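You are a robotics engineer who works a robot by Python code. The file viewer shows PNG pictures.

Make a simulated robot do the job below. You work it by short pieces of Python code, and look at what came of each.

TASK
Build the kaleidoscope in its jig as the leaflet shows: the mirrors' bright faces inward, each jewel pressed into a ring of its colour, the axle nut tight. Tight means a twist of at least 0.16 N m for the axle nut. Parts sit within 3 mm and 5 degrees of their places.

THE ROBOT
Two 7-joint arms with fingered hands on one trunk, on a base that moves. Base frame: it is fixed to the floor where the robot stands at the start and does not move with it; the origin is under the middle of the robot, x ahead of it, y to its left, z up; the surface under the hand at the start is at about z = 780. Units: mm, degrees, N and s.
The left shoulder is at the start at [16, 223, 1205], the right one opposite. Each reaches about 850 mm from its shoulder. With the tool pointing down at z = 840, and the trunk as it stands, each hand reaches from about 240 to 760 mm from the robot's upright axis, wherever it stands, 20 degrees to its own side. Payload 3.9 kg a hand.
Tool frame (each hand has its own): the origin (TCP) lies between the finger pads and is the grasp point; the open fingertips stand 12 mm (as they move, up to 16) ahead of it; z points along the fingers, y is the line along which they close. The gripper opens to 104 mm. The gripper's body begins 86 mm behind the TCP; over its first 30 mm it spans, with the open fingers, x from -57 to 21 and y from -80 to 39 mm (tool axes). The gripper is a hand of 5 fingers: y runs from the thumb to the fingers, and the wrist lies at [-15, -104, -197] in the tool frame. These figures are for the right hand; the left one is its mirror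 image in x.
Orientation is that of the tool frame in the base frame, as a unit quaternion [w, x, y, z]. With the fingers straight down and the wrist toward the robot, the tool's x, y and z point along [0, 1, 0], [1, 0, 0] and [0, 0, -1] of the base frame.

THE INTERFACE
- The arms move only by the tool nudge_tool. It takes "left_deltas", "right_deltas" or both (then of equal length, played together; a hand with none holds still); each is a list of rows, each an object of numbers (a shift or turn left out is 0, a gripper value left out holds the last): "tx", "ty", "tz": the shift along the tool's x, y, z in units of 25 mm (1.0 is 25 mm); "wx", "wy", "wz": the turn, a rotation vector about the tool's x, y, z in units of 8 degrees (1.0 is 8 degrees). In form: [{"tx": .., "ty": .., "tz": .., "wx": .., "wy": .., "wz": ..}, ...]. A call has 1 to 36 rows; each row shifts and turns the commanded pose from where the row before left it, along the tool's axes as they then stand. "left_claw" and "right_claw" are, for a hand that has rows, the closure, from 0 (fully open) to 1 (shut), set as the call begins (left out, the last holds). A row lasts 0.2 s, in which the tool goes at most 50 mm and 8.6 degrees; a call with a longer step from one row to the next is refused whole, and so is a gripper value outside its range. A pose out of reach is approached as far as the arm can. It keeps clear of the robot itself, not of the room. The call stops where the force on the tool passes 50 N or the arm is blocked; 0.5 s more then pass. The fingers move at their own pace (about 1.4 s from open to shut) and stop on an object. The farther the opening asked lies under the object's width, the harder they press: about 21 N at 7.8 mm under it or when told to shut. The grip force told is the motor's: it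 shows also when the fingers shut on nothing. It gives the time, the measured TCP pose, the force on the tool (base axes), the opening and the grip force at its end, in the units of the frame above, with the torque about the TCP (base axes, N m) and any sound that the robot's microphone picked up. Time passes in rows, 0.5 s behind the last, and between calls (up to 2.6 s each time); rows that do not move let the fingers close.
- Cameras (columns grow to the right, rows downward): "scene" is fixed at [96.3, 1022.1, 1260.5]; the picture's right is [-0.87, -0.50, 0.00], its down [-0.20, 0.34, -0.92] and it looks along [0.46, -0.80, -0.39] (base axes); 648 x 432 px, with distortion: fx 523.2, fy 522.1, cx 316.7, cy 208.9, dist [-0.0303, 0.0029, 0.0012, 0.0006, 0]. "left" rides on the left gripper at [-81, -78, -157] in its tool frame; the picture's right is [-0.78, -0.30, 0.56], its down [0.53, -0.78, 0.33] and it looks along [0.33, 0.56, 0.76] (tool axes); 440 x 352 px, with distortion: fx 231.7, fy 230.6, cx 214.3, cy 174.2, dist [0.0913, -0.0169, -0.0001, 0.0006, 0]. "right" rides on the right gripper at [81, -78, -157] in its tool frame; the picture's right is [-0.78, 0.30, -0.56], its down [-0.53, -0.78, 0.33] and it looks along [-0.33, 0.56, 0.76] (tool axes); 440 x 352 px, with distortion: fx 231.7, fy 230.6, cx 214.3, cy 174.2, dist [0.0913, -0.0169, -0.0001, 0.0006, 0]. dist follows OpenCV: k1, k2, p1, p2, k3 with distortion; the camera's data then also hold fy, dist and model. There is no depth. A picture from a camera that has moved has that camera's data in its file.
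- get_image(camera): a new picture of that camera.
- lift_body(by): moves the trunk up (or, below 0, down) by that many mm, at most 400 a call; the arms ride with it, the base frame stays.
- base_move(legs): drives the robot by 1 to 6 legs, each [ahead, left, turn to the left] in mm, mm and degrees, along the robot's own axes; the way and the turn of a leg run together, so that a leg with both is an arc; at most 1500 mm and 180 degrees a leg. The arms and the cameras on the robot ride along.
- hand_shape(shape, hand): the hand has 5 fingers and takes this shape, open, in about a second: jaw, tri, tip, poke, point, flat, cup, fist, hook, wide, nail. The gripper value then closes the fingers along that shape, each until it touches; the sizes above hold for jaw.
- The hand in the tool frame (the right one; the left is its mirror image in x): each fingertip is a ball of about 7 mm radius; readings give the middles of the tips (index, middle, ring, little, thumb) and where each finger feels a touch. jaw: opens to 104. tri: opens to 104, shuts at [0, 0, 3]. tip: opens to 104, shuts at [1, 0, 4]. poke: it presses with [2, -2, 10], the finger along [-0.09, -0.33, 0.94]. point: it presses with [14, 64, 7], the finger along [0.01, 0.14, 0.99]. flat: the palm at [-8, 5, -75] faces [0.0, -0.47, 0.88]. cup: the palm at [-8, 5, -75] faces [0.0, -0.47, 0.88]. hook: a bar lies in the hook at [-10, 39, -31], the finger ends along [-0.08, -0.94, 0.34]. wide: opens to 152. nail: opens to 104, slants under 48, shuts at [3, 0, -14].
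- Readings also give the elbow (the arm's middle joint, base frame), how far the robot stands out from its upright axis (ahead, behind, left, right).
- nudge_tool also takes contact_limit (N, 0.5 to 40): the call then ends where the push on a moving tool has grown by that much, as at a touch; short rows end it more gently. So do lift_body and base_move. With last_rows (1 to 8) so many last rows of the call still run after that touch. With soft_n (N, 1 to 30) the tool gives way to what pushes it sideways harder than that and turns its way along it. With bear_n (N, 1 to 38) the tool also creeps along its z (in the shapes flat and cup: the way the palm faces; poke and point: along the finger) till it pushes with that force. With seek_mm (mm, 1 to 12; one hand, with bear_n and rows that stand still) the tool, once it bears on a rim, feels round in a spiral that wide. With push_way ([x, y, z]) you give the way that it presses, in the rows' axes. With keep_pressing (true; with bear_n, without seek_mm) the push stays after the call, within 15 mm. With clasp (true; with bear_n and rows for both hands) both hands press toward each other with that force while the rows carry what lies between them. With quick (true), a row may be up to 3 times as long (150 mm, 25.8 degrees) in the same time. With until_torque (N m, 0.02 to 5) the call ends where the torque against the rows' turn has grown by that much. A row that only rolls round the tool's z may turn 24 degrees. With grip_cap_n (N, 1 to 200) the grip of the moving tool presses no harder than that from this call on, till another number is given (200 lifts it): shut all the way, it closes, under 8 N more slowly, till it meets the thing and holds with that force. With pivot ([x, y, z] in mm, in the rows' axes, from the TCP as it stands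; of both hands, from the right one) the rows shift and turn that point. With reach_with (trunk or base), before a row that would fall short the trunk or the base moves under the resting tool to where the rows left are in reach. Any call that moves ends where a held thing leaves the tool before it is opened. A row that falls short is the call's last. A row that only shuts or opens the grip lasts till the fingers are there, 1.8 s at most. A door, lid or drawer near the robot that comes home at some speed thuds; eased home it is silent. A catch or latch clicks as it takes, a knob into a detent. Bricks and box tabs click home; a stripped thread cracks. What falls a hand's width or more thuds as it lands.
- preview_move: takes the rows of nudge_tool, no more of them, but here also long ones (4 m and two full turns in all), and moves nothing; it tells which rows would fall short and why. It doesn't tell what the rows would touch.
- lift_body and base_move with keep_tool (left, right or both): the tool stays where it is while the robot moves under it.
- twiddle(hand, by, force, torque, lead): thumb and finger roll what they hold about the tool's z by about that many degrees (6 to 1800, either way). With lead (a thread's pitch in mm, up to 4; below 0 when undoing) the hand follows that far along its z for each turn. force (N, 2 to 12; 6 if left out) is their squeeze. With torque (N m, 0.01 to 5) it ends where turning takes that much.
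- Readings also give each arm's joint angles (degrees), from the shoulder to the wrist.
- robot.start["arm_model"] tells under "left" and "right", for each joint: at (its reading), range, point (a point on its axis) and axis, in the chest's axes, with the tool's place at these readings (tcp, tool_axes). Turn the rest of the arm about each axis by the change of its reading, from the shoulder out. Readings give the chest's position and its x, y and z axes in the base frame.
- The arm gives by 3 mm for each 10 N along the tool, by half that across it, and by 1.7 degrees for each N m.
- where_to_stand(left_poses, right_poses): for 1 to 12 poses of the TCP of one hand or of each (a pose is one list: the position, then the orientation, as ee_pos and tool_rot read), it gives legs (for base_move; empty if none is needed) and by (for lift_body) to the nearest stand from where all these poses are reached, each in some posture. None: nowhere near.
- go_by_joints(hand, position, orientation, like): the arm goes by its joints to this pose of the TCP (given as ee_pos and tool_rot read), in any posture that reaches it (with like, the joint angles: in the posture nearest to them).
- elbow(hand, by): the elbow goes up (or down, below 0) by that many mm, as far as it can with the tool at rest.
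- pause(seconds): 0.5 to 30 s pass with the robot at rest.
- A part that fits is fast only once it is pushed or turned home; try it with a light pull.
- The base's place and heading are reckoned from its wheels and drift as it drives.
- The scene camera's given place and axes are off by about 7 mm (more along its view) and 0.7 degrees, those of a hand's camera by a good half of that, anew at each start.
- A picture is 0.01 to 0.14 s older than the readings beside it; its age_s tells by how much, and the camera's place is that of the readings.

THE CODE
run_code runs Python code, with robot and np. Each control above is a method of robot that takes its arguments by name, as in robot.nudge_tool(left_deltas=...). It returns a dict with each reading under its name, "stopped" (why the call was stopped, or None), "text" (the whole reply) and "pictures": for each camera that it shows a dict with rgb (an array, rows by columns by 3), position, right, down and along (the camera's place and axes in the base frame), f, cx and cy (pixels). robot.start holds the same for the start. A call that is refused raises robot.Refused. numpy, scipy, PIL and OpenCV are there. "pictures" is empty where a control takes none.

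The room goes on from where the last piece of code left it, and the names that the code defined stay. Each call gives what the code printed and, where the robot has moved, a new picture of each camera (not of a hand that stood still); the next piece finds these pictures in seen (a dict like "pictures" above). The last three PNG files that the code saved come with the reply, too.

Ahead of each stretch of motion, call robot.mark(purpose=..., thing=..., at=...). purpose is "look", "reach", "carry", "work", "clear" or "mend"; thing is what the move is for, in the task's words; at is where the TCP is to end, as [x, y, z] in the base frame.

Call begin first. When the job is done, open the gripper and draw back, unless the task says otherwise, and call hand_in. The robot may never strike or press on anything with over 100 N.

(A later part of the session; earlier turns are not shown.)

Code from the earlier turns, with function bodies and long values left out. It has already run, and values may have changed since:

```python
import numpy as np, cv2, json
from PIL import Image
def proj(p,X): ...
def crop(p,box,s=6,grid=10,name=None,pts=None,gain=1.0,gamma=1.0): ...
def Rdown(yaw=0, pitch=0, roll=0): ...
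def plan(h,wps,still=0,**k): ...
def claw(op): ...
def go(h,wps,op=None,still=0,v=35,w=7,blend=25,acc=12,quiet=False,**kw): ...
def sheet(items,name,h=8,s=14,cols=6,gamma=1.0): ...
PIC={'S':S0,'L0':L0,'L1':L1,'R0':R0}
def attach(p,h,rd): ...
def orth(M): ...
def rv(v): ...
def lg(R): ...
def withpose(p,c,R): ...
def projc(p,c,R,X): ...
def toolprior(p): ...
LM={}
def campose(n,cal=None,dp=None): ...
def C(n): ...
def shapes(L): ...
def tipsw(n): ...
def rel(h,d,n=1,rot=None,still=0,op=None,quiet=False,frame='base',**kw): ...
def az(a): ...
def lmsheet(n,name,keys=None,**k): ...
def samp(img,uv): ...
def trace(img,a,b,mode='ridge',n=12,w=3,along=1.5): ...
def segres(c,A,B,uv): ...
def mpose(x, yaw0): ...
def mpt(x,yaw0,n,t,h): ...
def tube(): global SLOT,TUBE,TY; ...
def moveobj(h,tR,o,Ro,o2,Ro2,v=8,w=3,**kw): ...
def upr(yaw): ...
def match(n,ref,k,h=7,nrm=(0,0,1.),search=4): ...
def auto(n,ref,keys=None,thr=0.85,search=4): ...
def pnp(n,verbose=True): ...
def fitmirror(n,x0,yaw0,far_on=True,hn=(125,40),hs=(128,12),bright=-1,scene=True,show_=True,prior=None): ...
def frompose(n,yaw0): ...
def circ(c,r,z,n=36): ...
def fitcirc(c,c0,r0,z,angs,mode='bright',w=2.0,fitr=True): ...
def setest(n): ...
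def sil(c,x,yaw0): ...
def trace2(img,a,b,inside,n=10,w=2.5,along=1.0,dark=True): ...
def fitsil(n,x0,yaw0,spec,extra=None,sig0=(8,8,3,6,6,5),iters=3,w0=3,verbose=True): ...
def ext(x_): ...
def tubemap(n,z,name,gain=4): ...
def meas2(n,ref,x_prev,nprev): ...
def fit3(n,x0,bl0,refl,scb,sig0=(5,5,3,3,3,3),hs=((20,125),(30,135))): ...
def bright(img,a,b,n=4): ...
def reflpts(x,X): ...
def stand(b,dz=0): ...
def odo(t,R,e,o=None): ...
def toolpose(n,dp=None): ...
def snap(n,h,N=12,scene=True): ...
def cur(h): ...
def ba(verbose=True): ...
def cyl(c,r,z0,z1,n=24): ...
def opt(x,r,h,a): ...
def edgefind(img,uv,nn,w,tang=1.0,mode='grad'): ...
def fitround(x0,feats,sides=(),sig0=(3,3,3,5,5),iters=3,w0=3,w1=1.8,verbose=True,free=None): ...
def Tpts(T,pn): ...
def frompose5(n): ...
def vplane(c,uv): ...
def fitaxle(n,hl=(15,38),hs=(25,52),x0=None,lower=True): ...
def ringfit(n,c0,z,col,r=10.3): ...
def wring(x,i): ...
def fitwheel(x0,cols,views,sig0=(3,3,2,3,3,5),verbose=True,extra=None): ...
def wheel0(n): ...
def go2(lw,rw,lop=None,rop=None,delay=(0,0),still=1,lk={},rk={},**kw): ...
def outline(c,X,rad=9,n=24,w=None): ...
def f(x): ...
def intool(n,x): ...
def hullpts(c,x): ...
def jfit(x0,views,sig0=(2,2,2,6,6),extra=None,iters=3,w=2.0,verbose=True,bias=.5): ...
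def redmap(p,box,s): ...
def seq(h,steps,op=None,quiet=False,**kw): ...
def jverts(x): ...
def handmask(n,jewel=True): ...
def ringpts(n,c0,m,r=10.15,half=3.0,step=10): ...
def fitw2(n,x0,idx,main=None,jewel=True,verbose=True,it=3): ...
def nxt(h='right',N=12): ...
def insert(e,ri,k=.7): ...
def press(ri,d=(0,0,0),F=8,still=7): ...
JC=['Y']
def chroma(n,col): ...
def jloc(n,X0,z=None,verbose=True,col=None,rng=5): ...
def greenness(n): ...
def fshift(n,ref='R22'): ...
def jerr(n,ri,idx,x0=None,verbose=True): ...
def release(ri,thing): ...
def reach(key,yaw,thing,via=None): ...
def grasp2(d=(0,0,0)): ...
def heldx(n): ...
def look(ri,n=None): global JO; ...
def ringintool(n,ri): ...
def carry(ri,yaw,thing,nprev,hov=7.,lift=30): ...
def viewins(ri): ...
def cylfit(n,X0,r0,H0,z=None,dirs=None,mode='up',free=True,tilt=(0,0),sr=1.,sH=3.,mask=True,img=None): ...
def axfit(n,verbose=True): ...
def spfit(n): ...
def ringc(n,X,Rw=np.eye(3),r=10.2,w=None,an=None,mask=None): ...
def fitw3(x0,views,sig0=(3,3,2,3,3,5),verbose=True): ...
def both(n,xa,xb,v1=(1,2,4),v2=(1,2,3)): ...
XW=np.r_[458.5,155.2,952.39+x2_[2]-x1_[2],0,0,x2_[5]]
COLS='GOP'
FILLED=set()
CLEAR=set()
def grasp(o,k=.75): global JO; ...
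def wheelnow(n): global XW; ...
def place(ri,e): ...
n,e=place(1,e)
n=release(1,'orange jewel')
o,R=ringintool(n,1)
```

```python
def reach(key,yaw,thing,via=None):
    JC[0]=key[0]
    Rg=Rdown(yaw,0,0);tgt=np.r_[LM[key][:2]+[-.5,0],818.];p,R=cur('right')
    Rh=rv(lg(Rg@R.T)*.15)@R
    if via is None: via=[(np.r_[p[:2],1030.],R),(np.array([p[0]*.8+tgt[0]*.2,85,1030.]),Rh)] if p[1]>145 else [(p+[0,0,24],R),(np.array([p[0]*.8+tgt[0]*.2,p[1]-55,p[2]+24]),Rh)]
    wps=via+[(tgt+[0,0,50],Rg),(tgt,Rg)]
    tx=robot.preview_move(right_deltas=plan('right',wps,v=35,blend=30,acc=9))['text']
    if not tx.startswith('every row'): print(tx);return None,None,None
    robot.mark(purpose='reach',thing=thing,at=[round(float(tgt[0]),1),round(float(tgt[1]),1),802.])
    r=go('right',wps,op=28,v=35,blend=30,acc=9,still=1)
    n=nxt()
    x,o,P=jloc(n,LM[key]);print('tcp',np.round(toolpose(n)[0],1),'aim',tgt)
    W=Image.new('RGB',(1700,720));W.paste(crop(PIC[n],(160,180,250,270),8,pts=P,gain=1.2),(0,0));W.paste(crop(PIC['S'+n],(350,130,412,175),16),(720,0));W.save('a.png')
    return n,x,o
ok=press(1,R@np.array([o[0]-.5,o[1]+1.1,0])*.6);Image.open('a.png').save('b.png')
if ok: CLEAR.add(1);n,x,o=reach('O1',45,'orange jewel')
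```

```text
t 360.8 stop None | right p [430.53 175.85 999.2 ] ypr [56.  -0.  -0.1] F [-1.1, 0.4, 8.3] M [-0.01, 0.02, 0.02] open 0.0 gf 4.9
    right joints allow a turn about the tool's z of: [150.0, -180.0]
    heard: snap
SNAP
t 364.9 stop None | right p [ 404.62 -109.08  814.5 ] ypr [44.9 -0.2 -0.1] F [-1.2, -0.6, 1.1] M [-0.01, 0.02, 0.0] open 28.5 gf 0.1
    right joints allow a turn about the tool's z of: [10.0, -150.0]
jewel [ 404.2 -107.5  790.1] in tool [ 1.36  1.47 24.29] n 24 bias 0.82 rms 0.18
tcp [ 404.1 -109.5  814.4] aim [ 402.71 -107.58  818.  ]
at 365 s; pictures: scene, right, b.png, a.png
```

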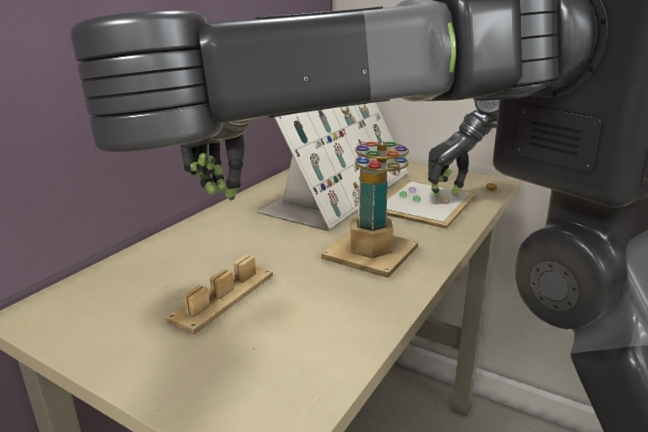

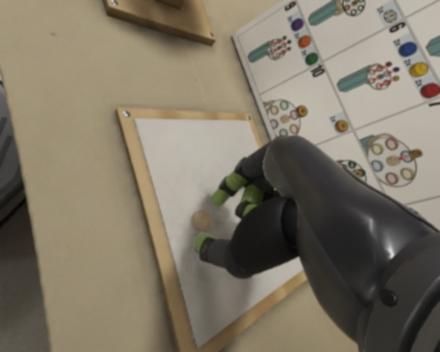

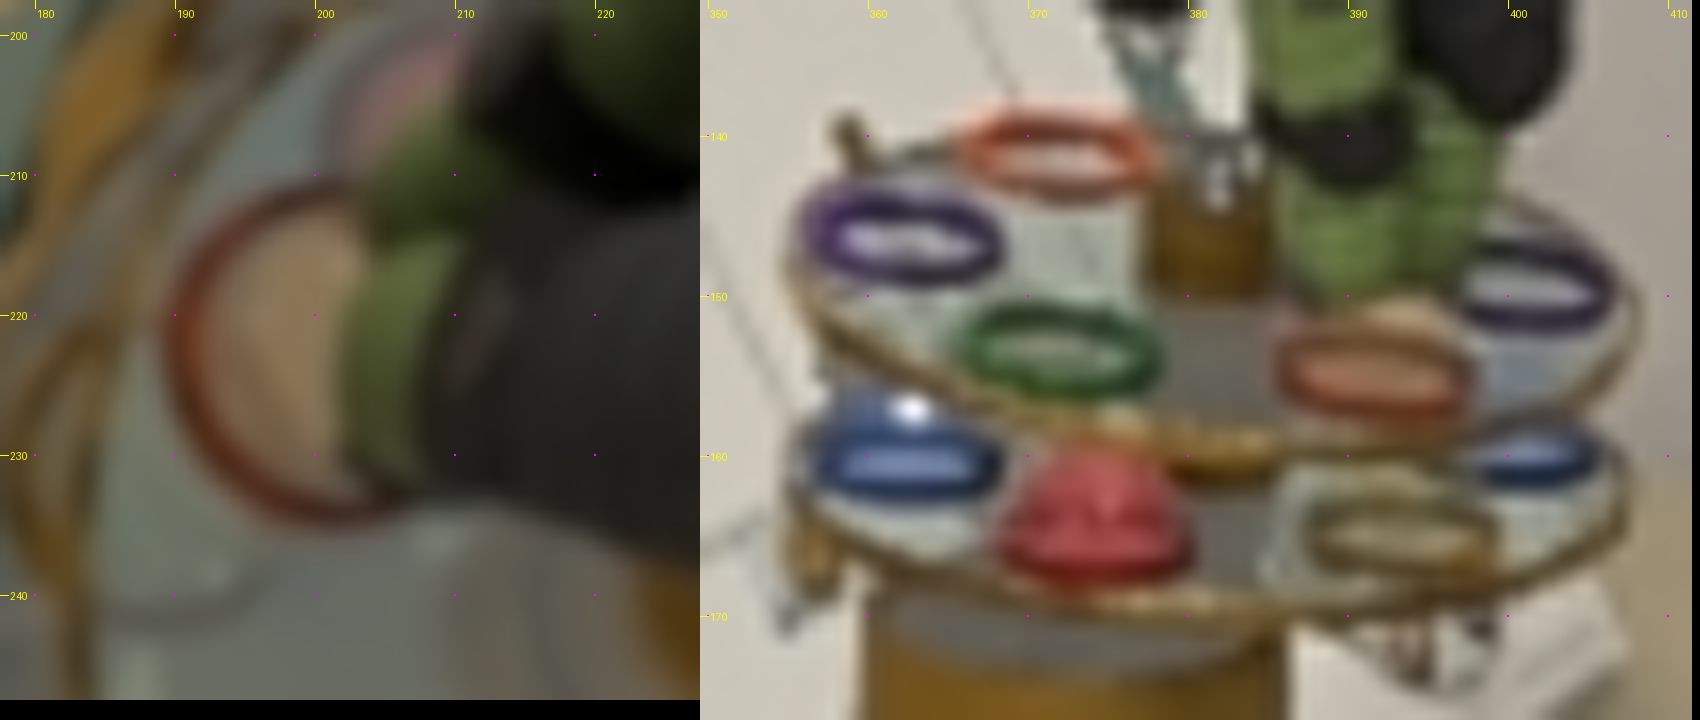

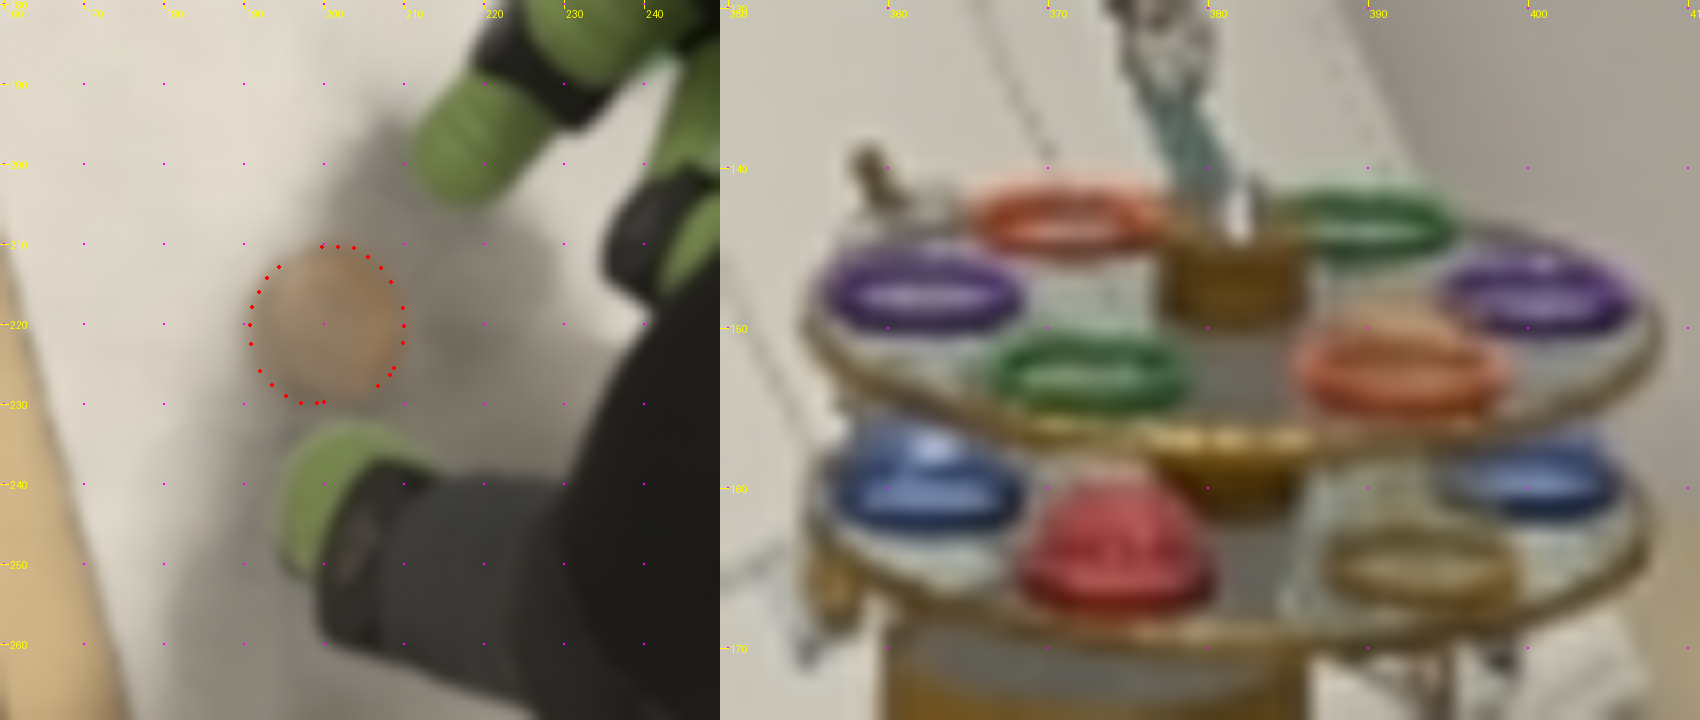

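```python
n=grasp(o)
```

```text
t 366.0 stop None | right p [ 402.  -107.3  803.4] ypr [44.9 -0.2 -0.1] F [-0.8, -0.1, -0.5] M [0.01, 0.0, 0.02] open 28.5 gf 0.1
    right joints allow a turn about the tool's z of: [10.0, -150.0]
jewel [ 402.7 -107.1  790.1] in tool [-0.24  0.97 13.19] n 24 bias 0.88 rms 0.23
t 367.0 stop None | right p [ 402.7 -107.1  803.1] ypr [44.9 -0.2 -0.1] F [-1.0, 0.2, 3.2] M [0.03, -0.01, 0.0] open 29.0 gf 0.0
    right_touch: [[1.9, 22.2, 12.1], -, -, -, [3.8, -25.2, 11.8]]
    right joints allow a turn about the tool's z of: [10.0, -150.0]
jewel [ 403.5 -107.1  790.1] in tool [-0.51  1.   12.1 ] n 24 bias 0.81 rms 0.27
t 368.6 stop None | right p [ 402.5 -107.   802.9] ypr [45.   0.2 -0.1] F [0.7, 0.3, 2.5] M [0.03, -0.06, 0.01] open 11.8 gf 5.2
    right_touch: [[1.4, 9.7, 6.5], -, -, -, [-0.1, -8.8, 5.2]]
    right joints allow a turn about the tool's z of: [10.0, -150.0]
fingers [-0.9  0.8]
jewel [ 402.  -107.7  790.4] in tool [-0.43 -0.13 12.1 ] n 11 bias 1.14 rms 0.16
at 369 s; pictures: scene, right, a.png
```

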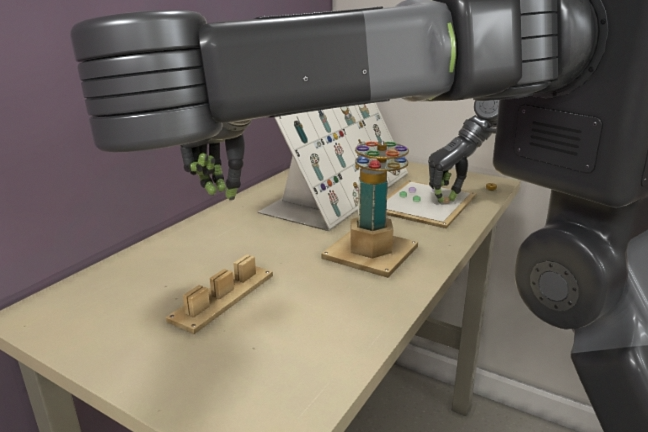

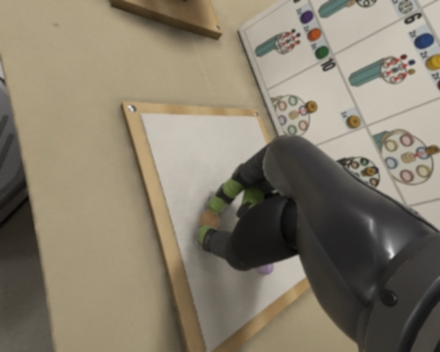

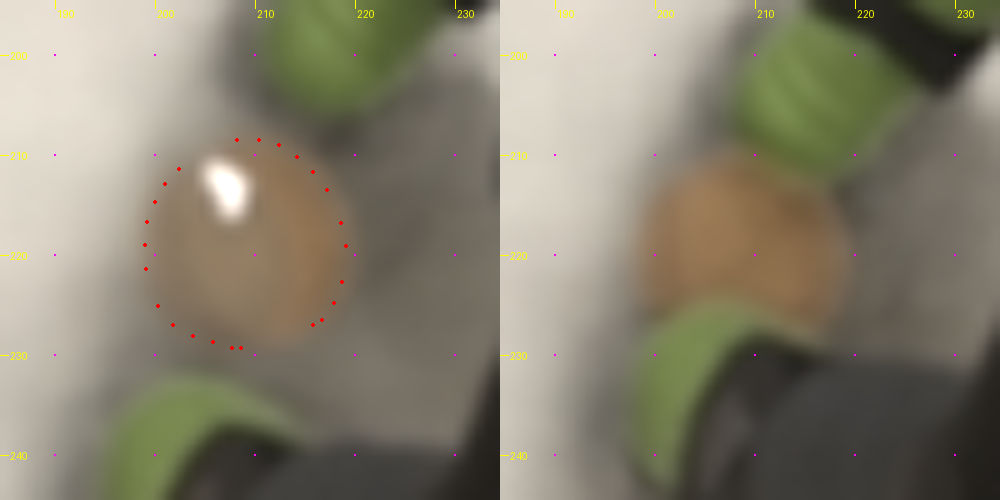

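```python
n,x,e=carry(4,56,'orange jewel',n)
```

```text
wheel az 85.5
t 372.2 stop None | right p [ 488.27  135.53 1000.5 ] ypr [56.  -0.2  0.2] F [0.9, -0.2, 0.0] M [0.03, 0.0, 0.06] open 11.9 gf 4.7
    right_touch: [[1.3, 7.8, 4.1], -, -, -, [-0.1, -9.3, 4.8]]
    right joints allow a turn about the tool's z of: [190.0, -160.0]
R106 {'j1': 0.54, 'j4': 0.8, 't3': 0.0}
fingers [-0.7  0.2] -0.3 JO [-0.23 -0.42 12.  ]
wheel [459.36 154.46 975.56   0.     0.    87.12] {0: (36, 10.3, 0.26), 1: (32, 10.16, 0.22), 2: (34, 10.32, 0.31), 3: (35, 10.37, 0.17), 4: (21, 10.32, 0.14), 5: (34, 10.4, 0.15)}
tcp [ 487.8  135.2 1000.7] err [ 1.01  0.69 -7.84]
at 372 s; pictures: scene, right, a.png
```

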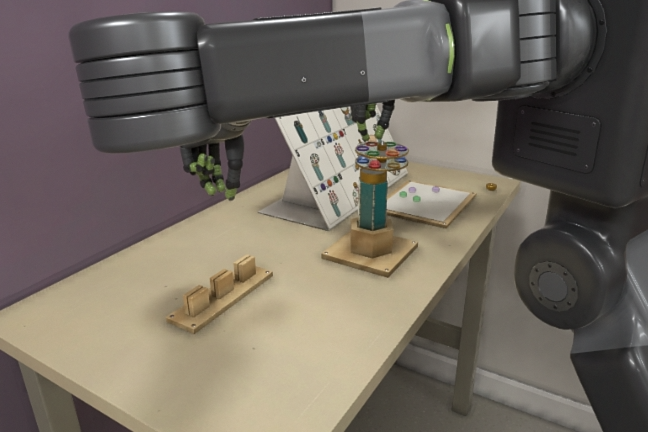

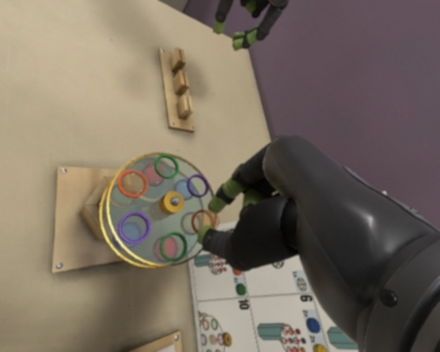

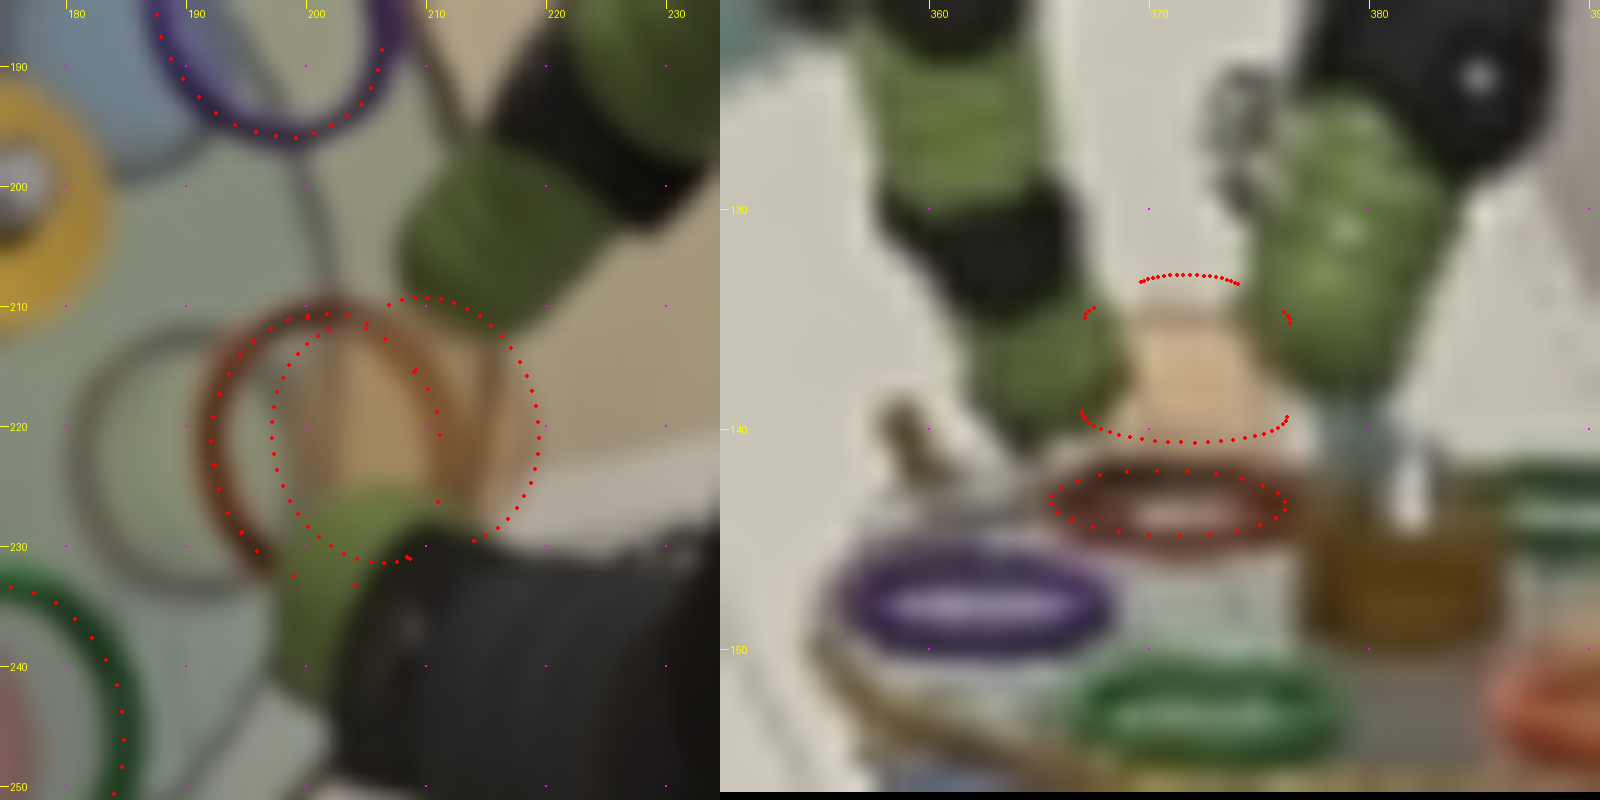

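```python
n,e=place(4,e)
```

```text
t 373.0 stop None | right p [488.67 135.53 998.  ] ypr [56.  -0.3  0.2] F [0.2, 0.5, 0.0] M [0.02, 0.02, 0.02] open 11.9 gf 5.3
    right_touch: [[0.9, 7.9, 3.7], -, -, -, [0.6, -9.0, 4.8]]
    right joints allow a turn about the tool's z of: [190.0, -160.0]
R107 {'j1': 0.54, 'j4': 0.8, 't3': 0.0}
fingers [-0.9  0.2] -0.1 JO [-0.23 -0.47 12.  ]
wheel [459.27 154.99 975.56   0.     0.    87.08] {0: (36, 10.29, 0.26), 1: (32, 10.13, 0.23), 2: (32, 10.27, 0.23), 3: (36, 10.34, 0.17), 4: (20, 10.36, 0.16), 5: (34, 10.38, 0.16)}
tcp [488.7 136.2 997.9] err [ 0.01  0.21 -5.01]
t 374.2 stop None | right p [486.58 135.41 991.3 ] ypr [56.  -0.3  0.1] F [-0.1, 0.6, 2.2] M [0.0, -0.05, -0.02] open 12.2 gf 4.8
    right_touch: [[1.6, 8.3, 5.4], -, -, -, [0.0, -8.9, 3.8]]
    right joints allow a turn about the tool's z of: [170.0, -160.0]
tcp [487.3 135.6 991.4]
at 374 s; pictures: scene, right, b.png, a.png
```

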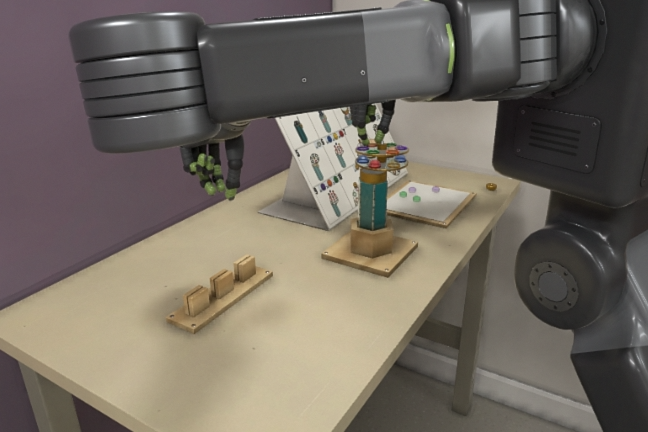

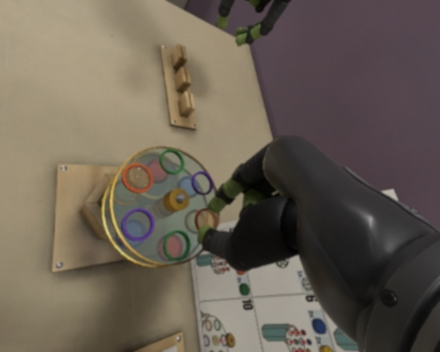

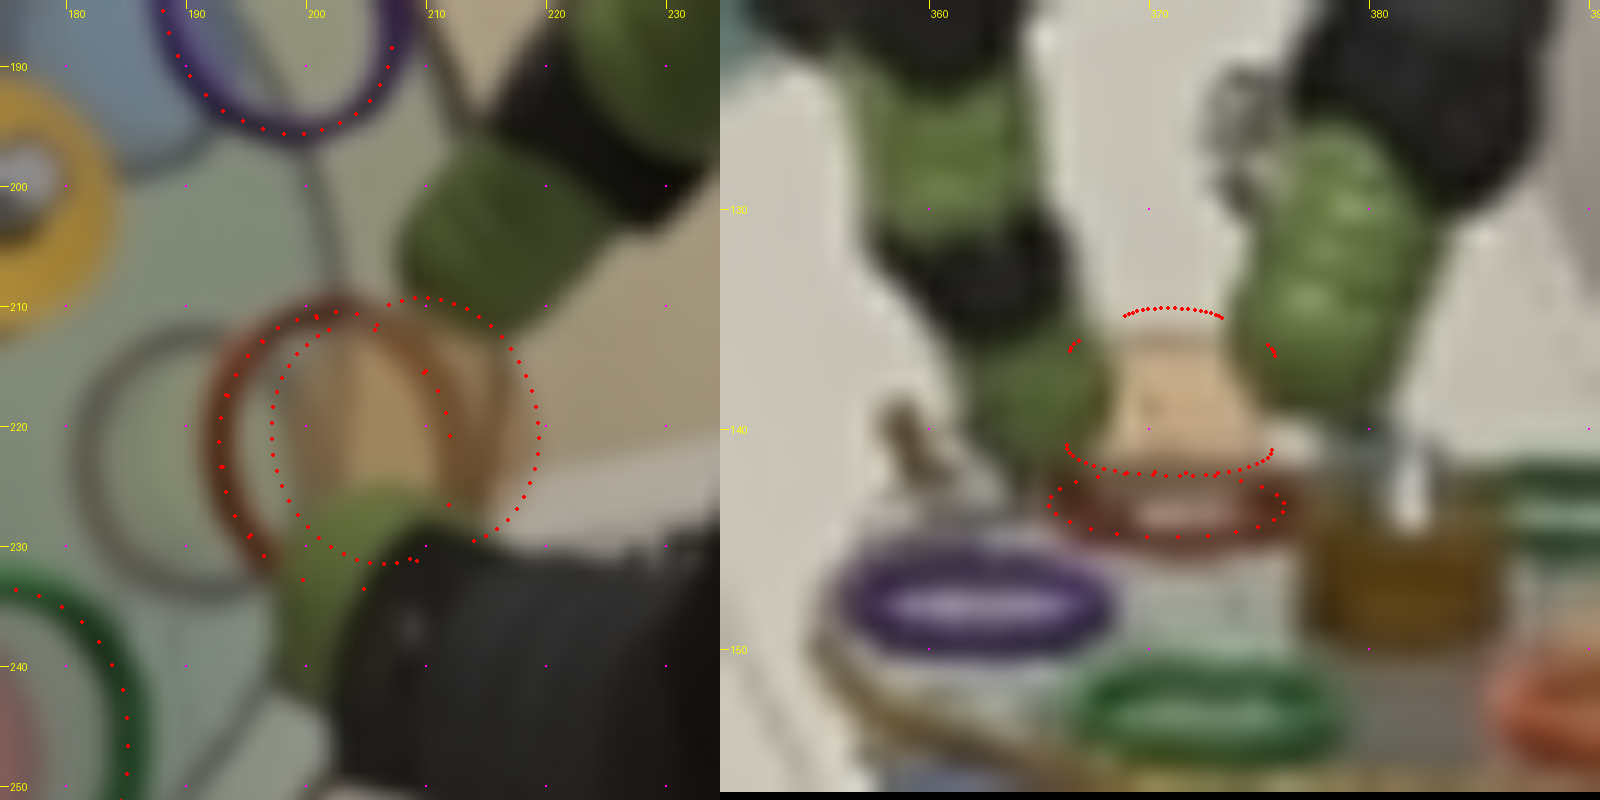

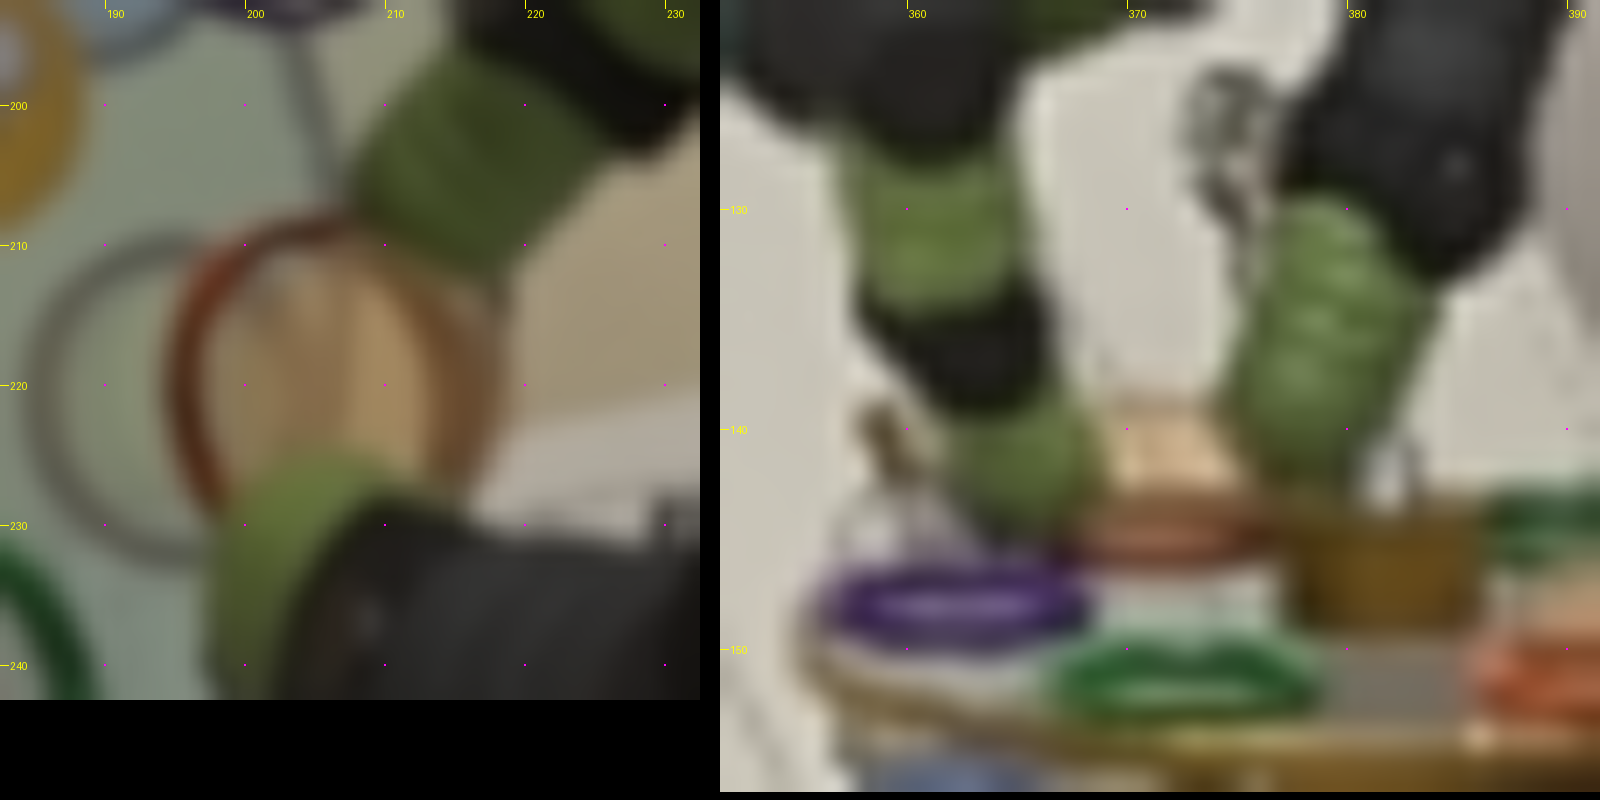

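```python
print(n,[k for k in PIC if k.startswith('R')][-14:])
W=Image.new('RGB',(1800,1200))
ks=[k for k in PIC if k.startswith('R')][-12:]
for i,k in enumerate(ks):
    W.paste(crop(PIC[k],(182,196,232,246),8,gain=1.3),((i%4)*450,(i//4)*400))
W.save('a.png')
```

```text
R108 ['R95', 'R96', 'R97', 'R98', 'R99', 'R100', 'R101', 'R102', 'R103', 'R104', 'R105', 'R106', 'R107', 'R108']
at 374 s; pictures: a.png
```

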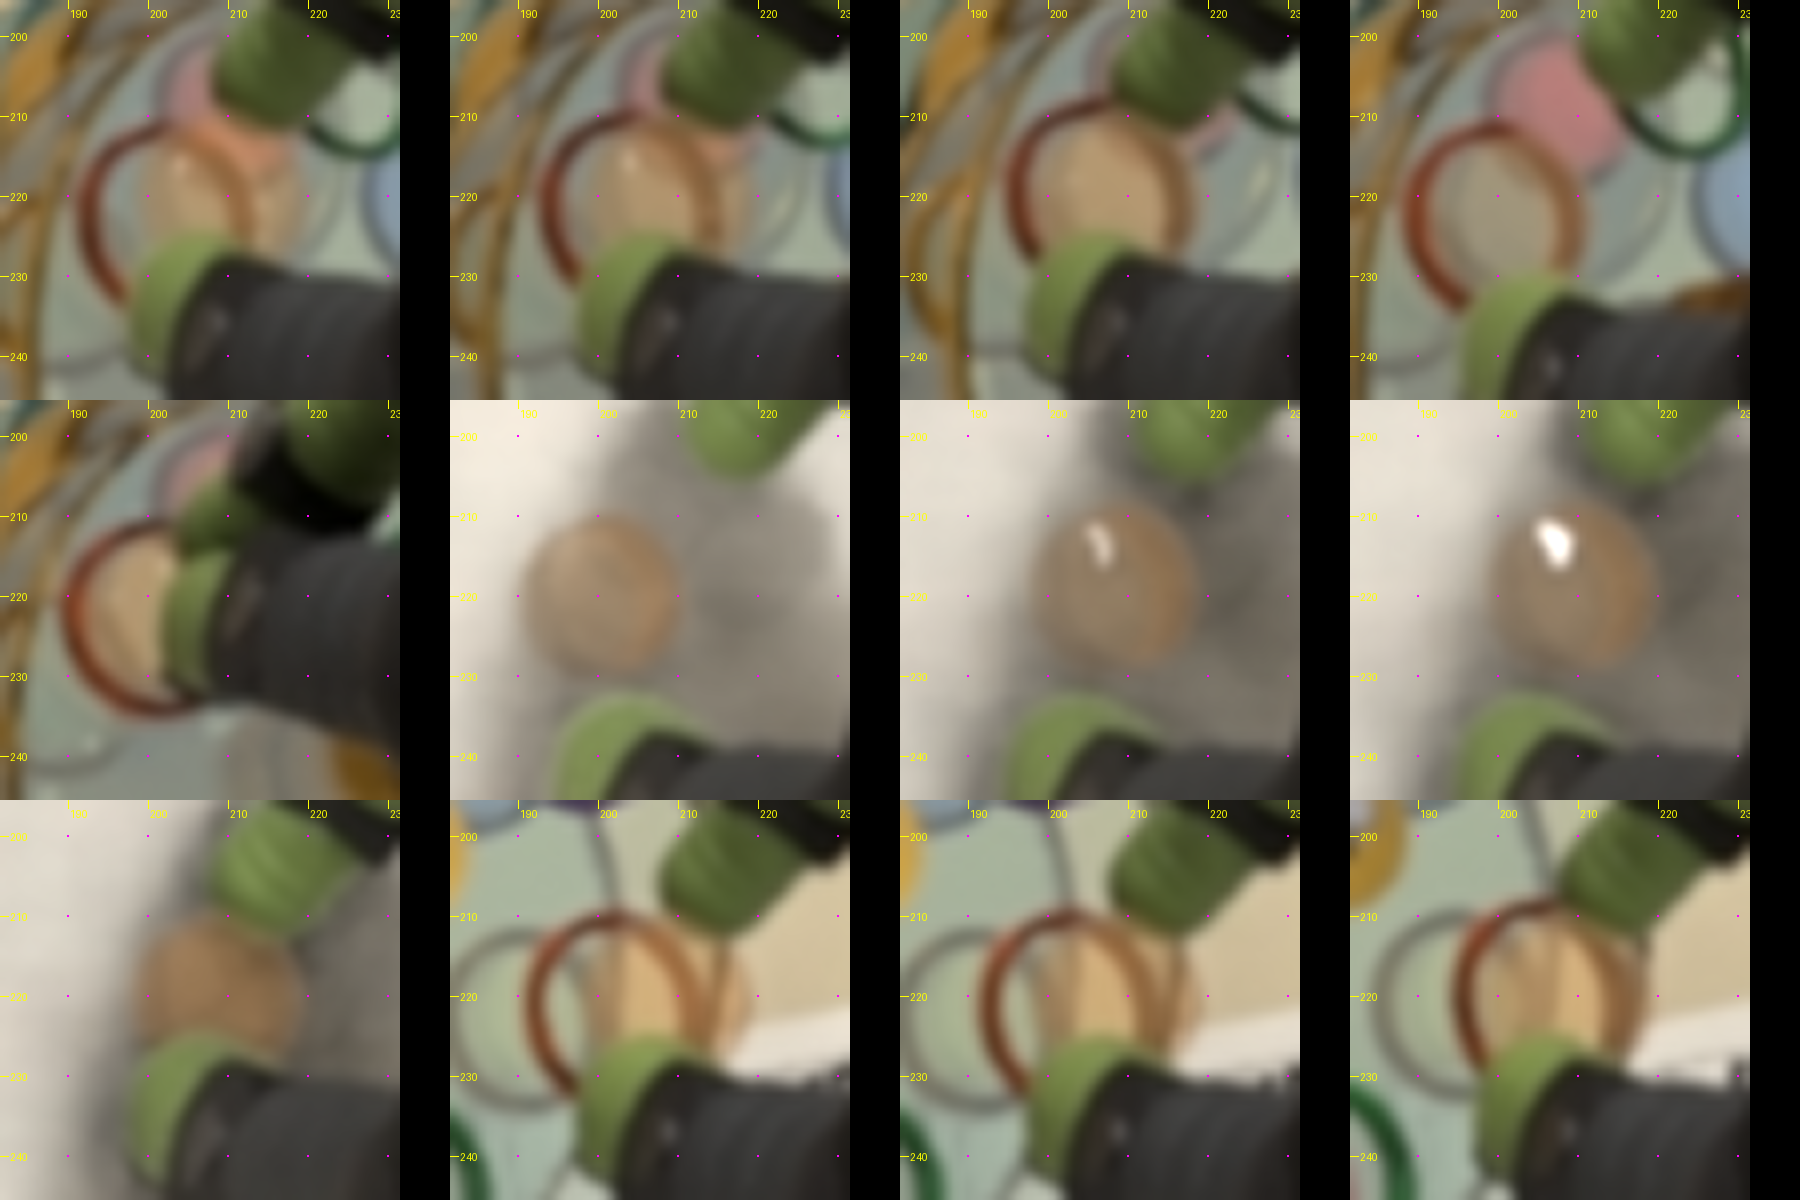

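```python
n=release(4,'orange jewel');o,R=ringintool(n,4)
```

```text
t 376.4 stop None | right p [ 488.27  135.53 1002.3 ] ypr [56.  -0.3  0.2] F [-0.4, 0.1, -0.1] M [-0.01, 0.0, -0.01] open 21.0 gf 0.0
    right joints allow a turn about the tool's z of: [190.0, -160.0]
tcp [ 487.7  135.5 1002.9]
wheel [457.73 155.13 975.56   0.     0.    88.51] {0: (36, 10.26, 0.33), 1: (31, 10.17, 0.27), 2: (31, 10.26, 0.24), 3: (33, 10.34, 0.18), 4: (25, 10.36, 0.15), 5: (34, 10.35, 0.26)}
ring in tool [ 0.8  1.  22.1]
at 376 s; pictures: scene, right, a.png
```

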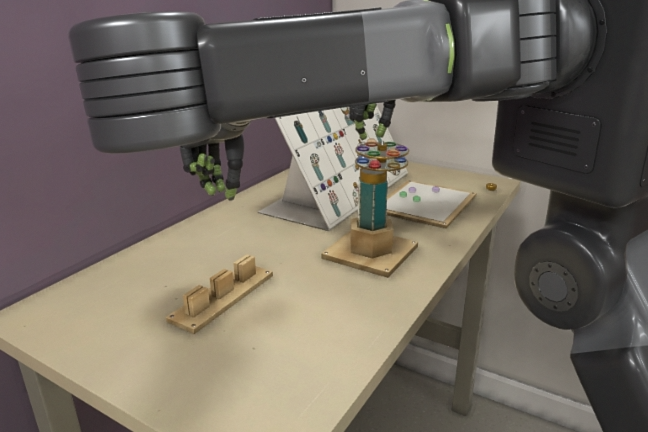

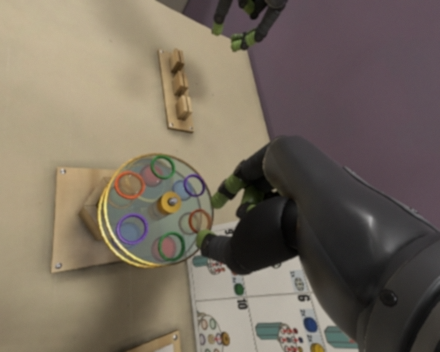

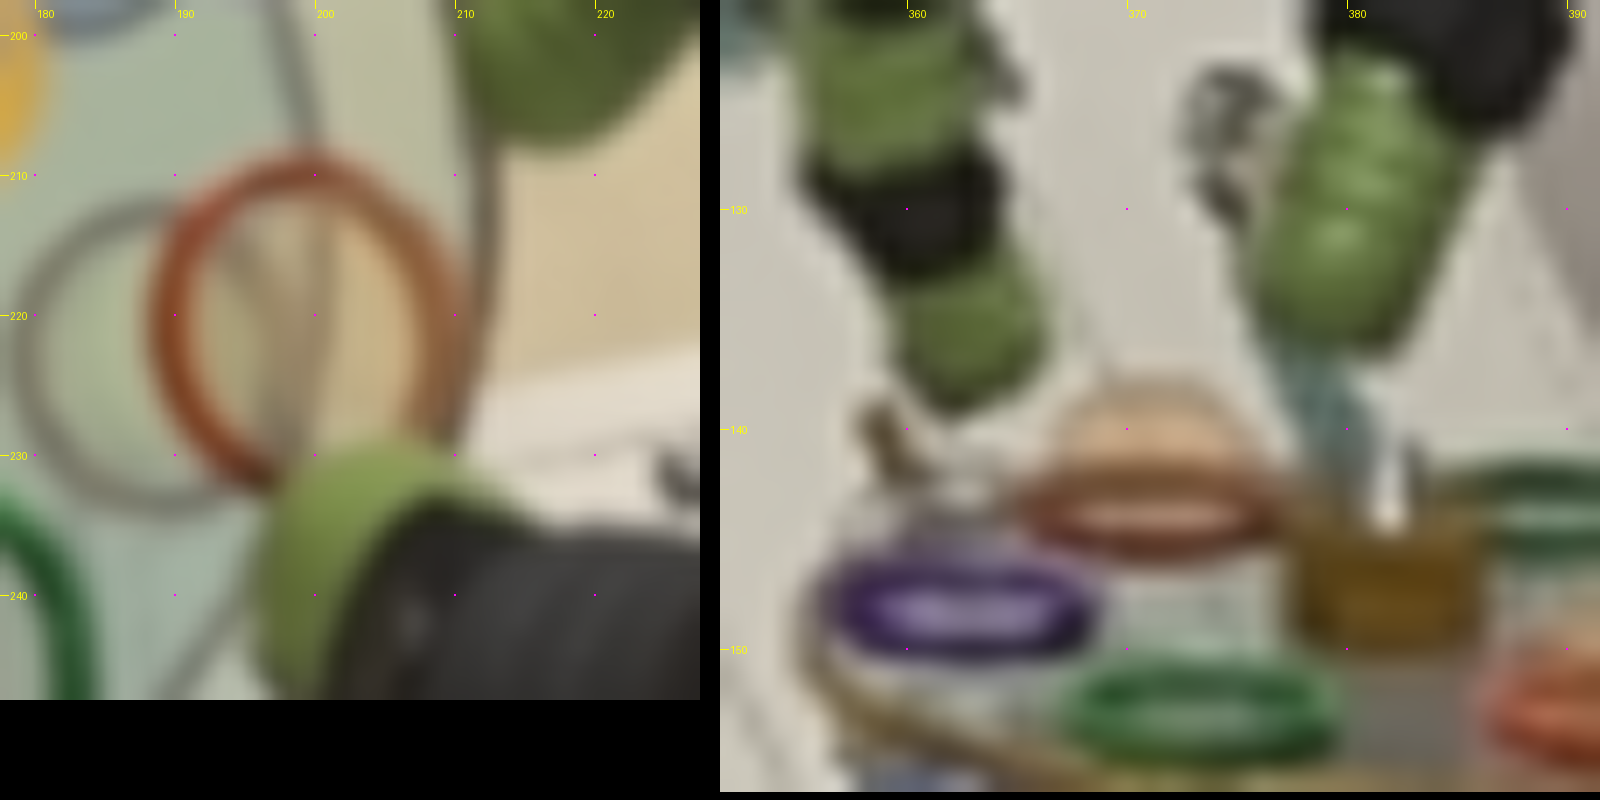

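```python
ok=press(4,R@np.array([o[0]-.5,o[1]+1.1,0])*.6)
```

```text
t 378.5 stop None | right p [490.75 138.05 998.3 ] ypr [55.8 -0.5  0. ] F [1.2, -0.1, 7.2] M [-0.02, -0.01, 0.01] open 0.0 gf 7.6
    right joints allow a turn about the tool's z of: [170.0, -160.0]
    heard: snap
SNAP
at 379 s; pictures: scene, right, a.png
```

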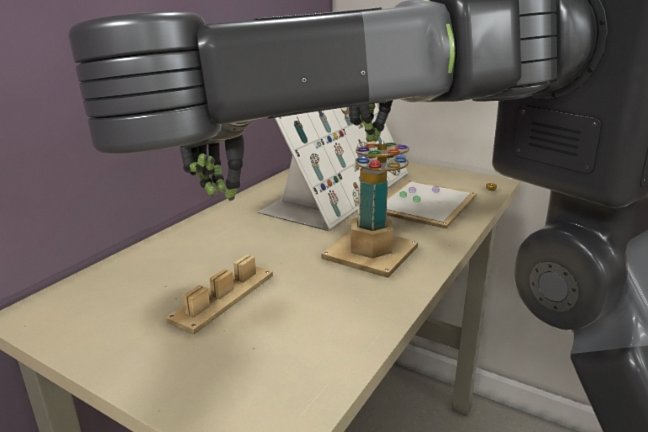

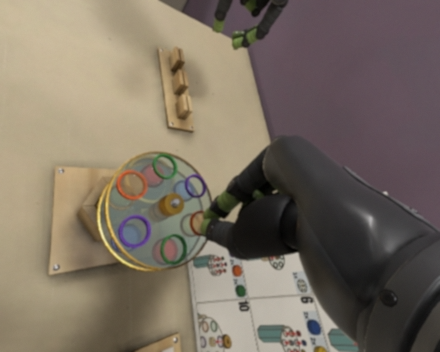

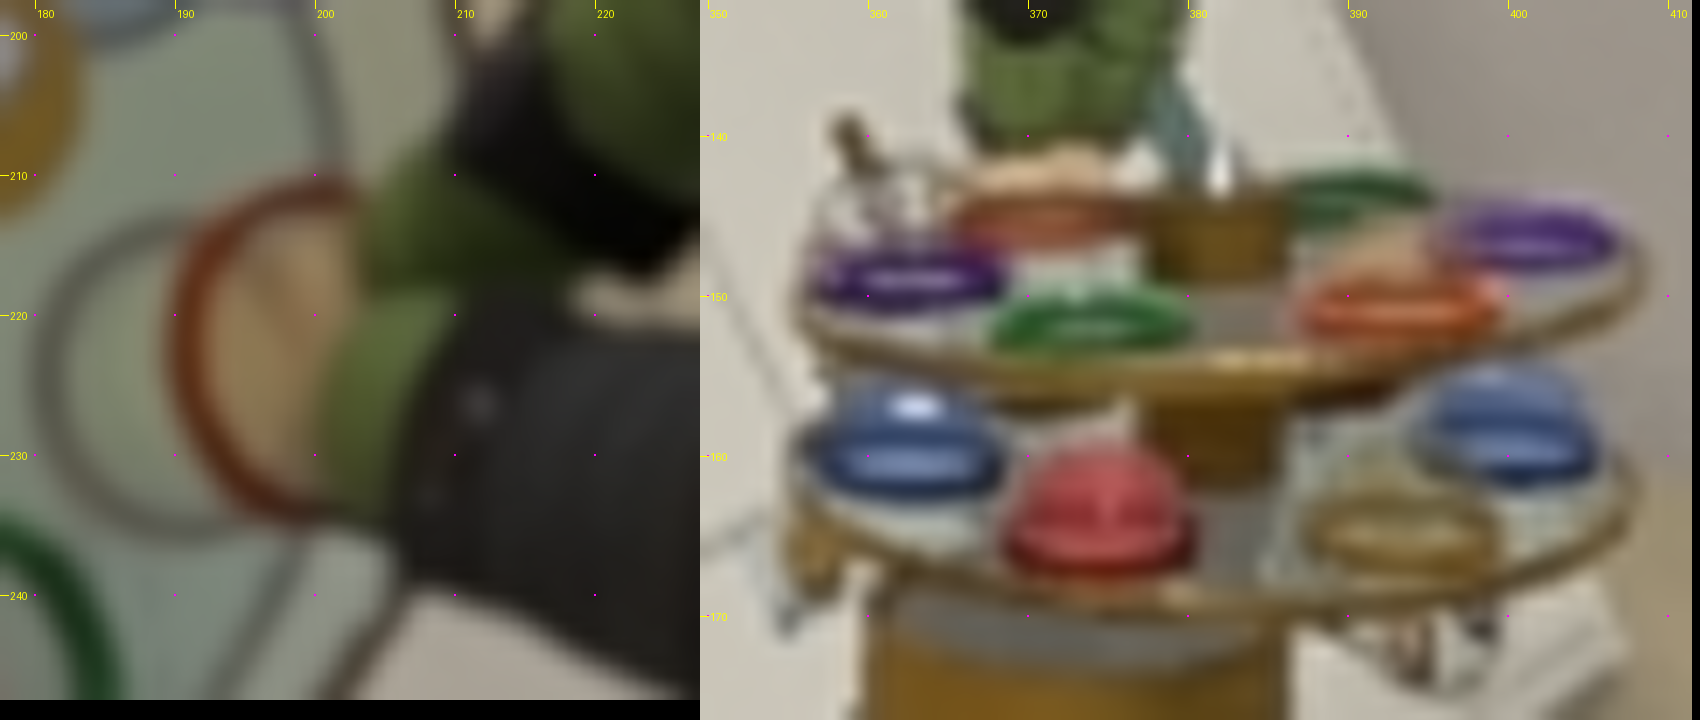

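```python
CLEAR.add(4)
print({k:np.round(v,1) for k,v in LM.items() if k[0] in 'GPOn'})
```

```text
{'P1': array([ 495. , -132.9,  794.1]), 'G1': array([503.4, -94.1, 794.8]), 'P2': array([ 445.1, -163.4,  794.1]), 'G2': array([465. , -81.8, 794.9]), 'O1': array([ 403.2, -107.6,  795. ]), 'O2': array([443. , -38.7, 794.5]), 'nut': array([ 333.6, -268.4,  787.2])}
at 379 s; pictures: none, as the robot has not moved
```

```python
W=Image.new('RGB',(1760,1408))
for i,k in enumerate(['R102','R104']):
    im=PIC[k]['f32'];W.paste(Image.fromarray(np.clip(im,0,255).astype(np.uint8)).resize((880,704),Image.BICUBIC),(880*i,0))
    m=handmask(k,False);ch=chroma(k,'G')[...,0]
    v=np.clip(np.stack([m*200.,ch*3+128,ch*3+128],-1),0,255).astype(np.uint8)
    W.paste(Image.fromarray(v).resize((880,704),Image.NEAREST),(880*i,704))
    for g in ('G1','G2','P1','P2'):
        u=proj(C(k),LM[g]);print(k,g,np.round(u),np.round(samp(im,u[None])[0]))
    print('finger',[np.round(im[v_,u_]) for u_,v_ in((215,200),(200,238),(203,235))])
W.save('a.png')
```

```text
R102 G1 [263. 185.] [24. 24. 22.]
R102 G2 [237. 181.] [69. 79. 41.]
R102 P1 [271. 218.] [32. 31. 30.]
R102 P2 [253. 263.] [24. 23. 21.]
finger [array([ 91., 103.,  58.], dtype=float32), array([ 98., 110.,  65.], dtype=float32), array([100., 112.,  69.], dtype=float32)]
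R104 G1 [273. 183.] [62. 61. 53.]
R104 G2 [246. 179.] [23. 26. 15.]
R104 P1 [281. 218.] [18. 17. 17.]
R104 P2 [263. 264.] [26. 24. 21.]
finger [array([86., 98., 55.], dtype=float32), array([ 93., 104.,  61.], dtype=float32), array([ 94., 105.,  64.], dtype=float32)]
at 379 s; pictures: a.png
```

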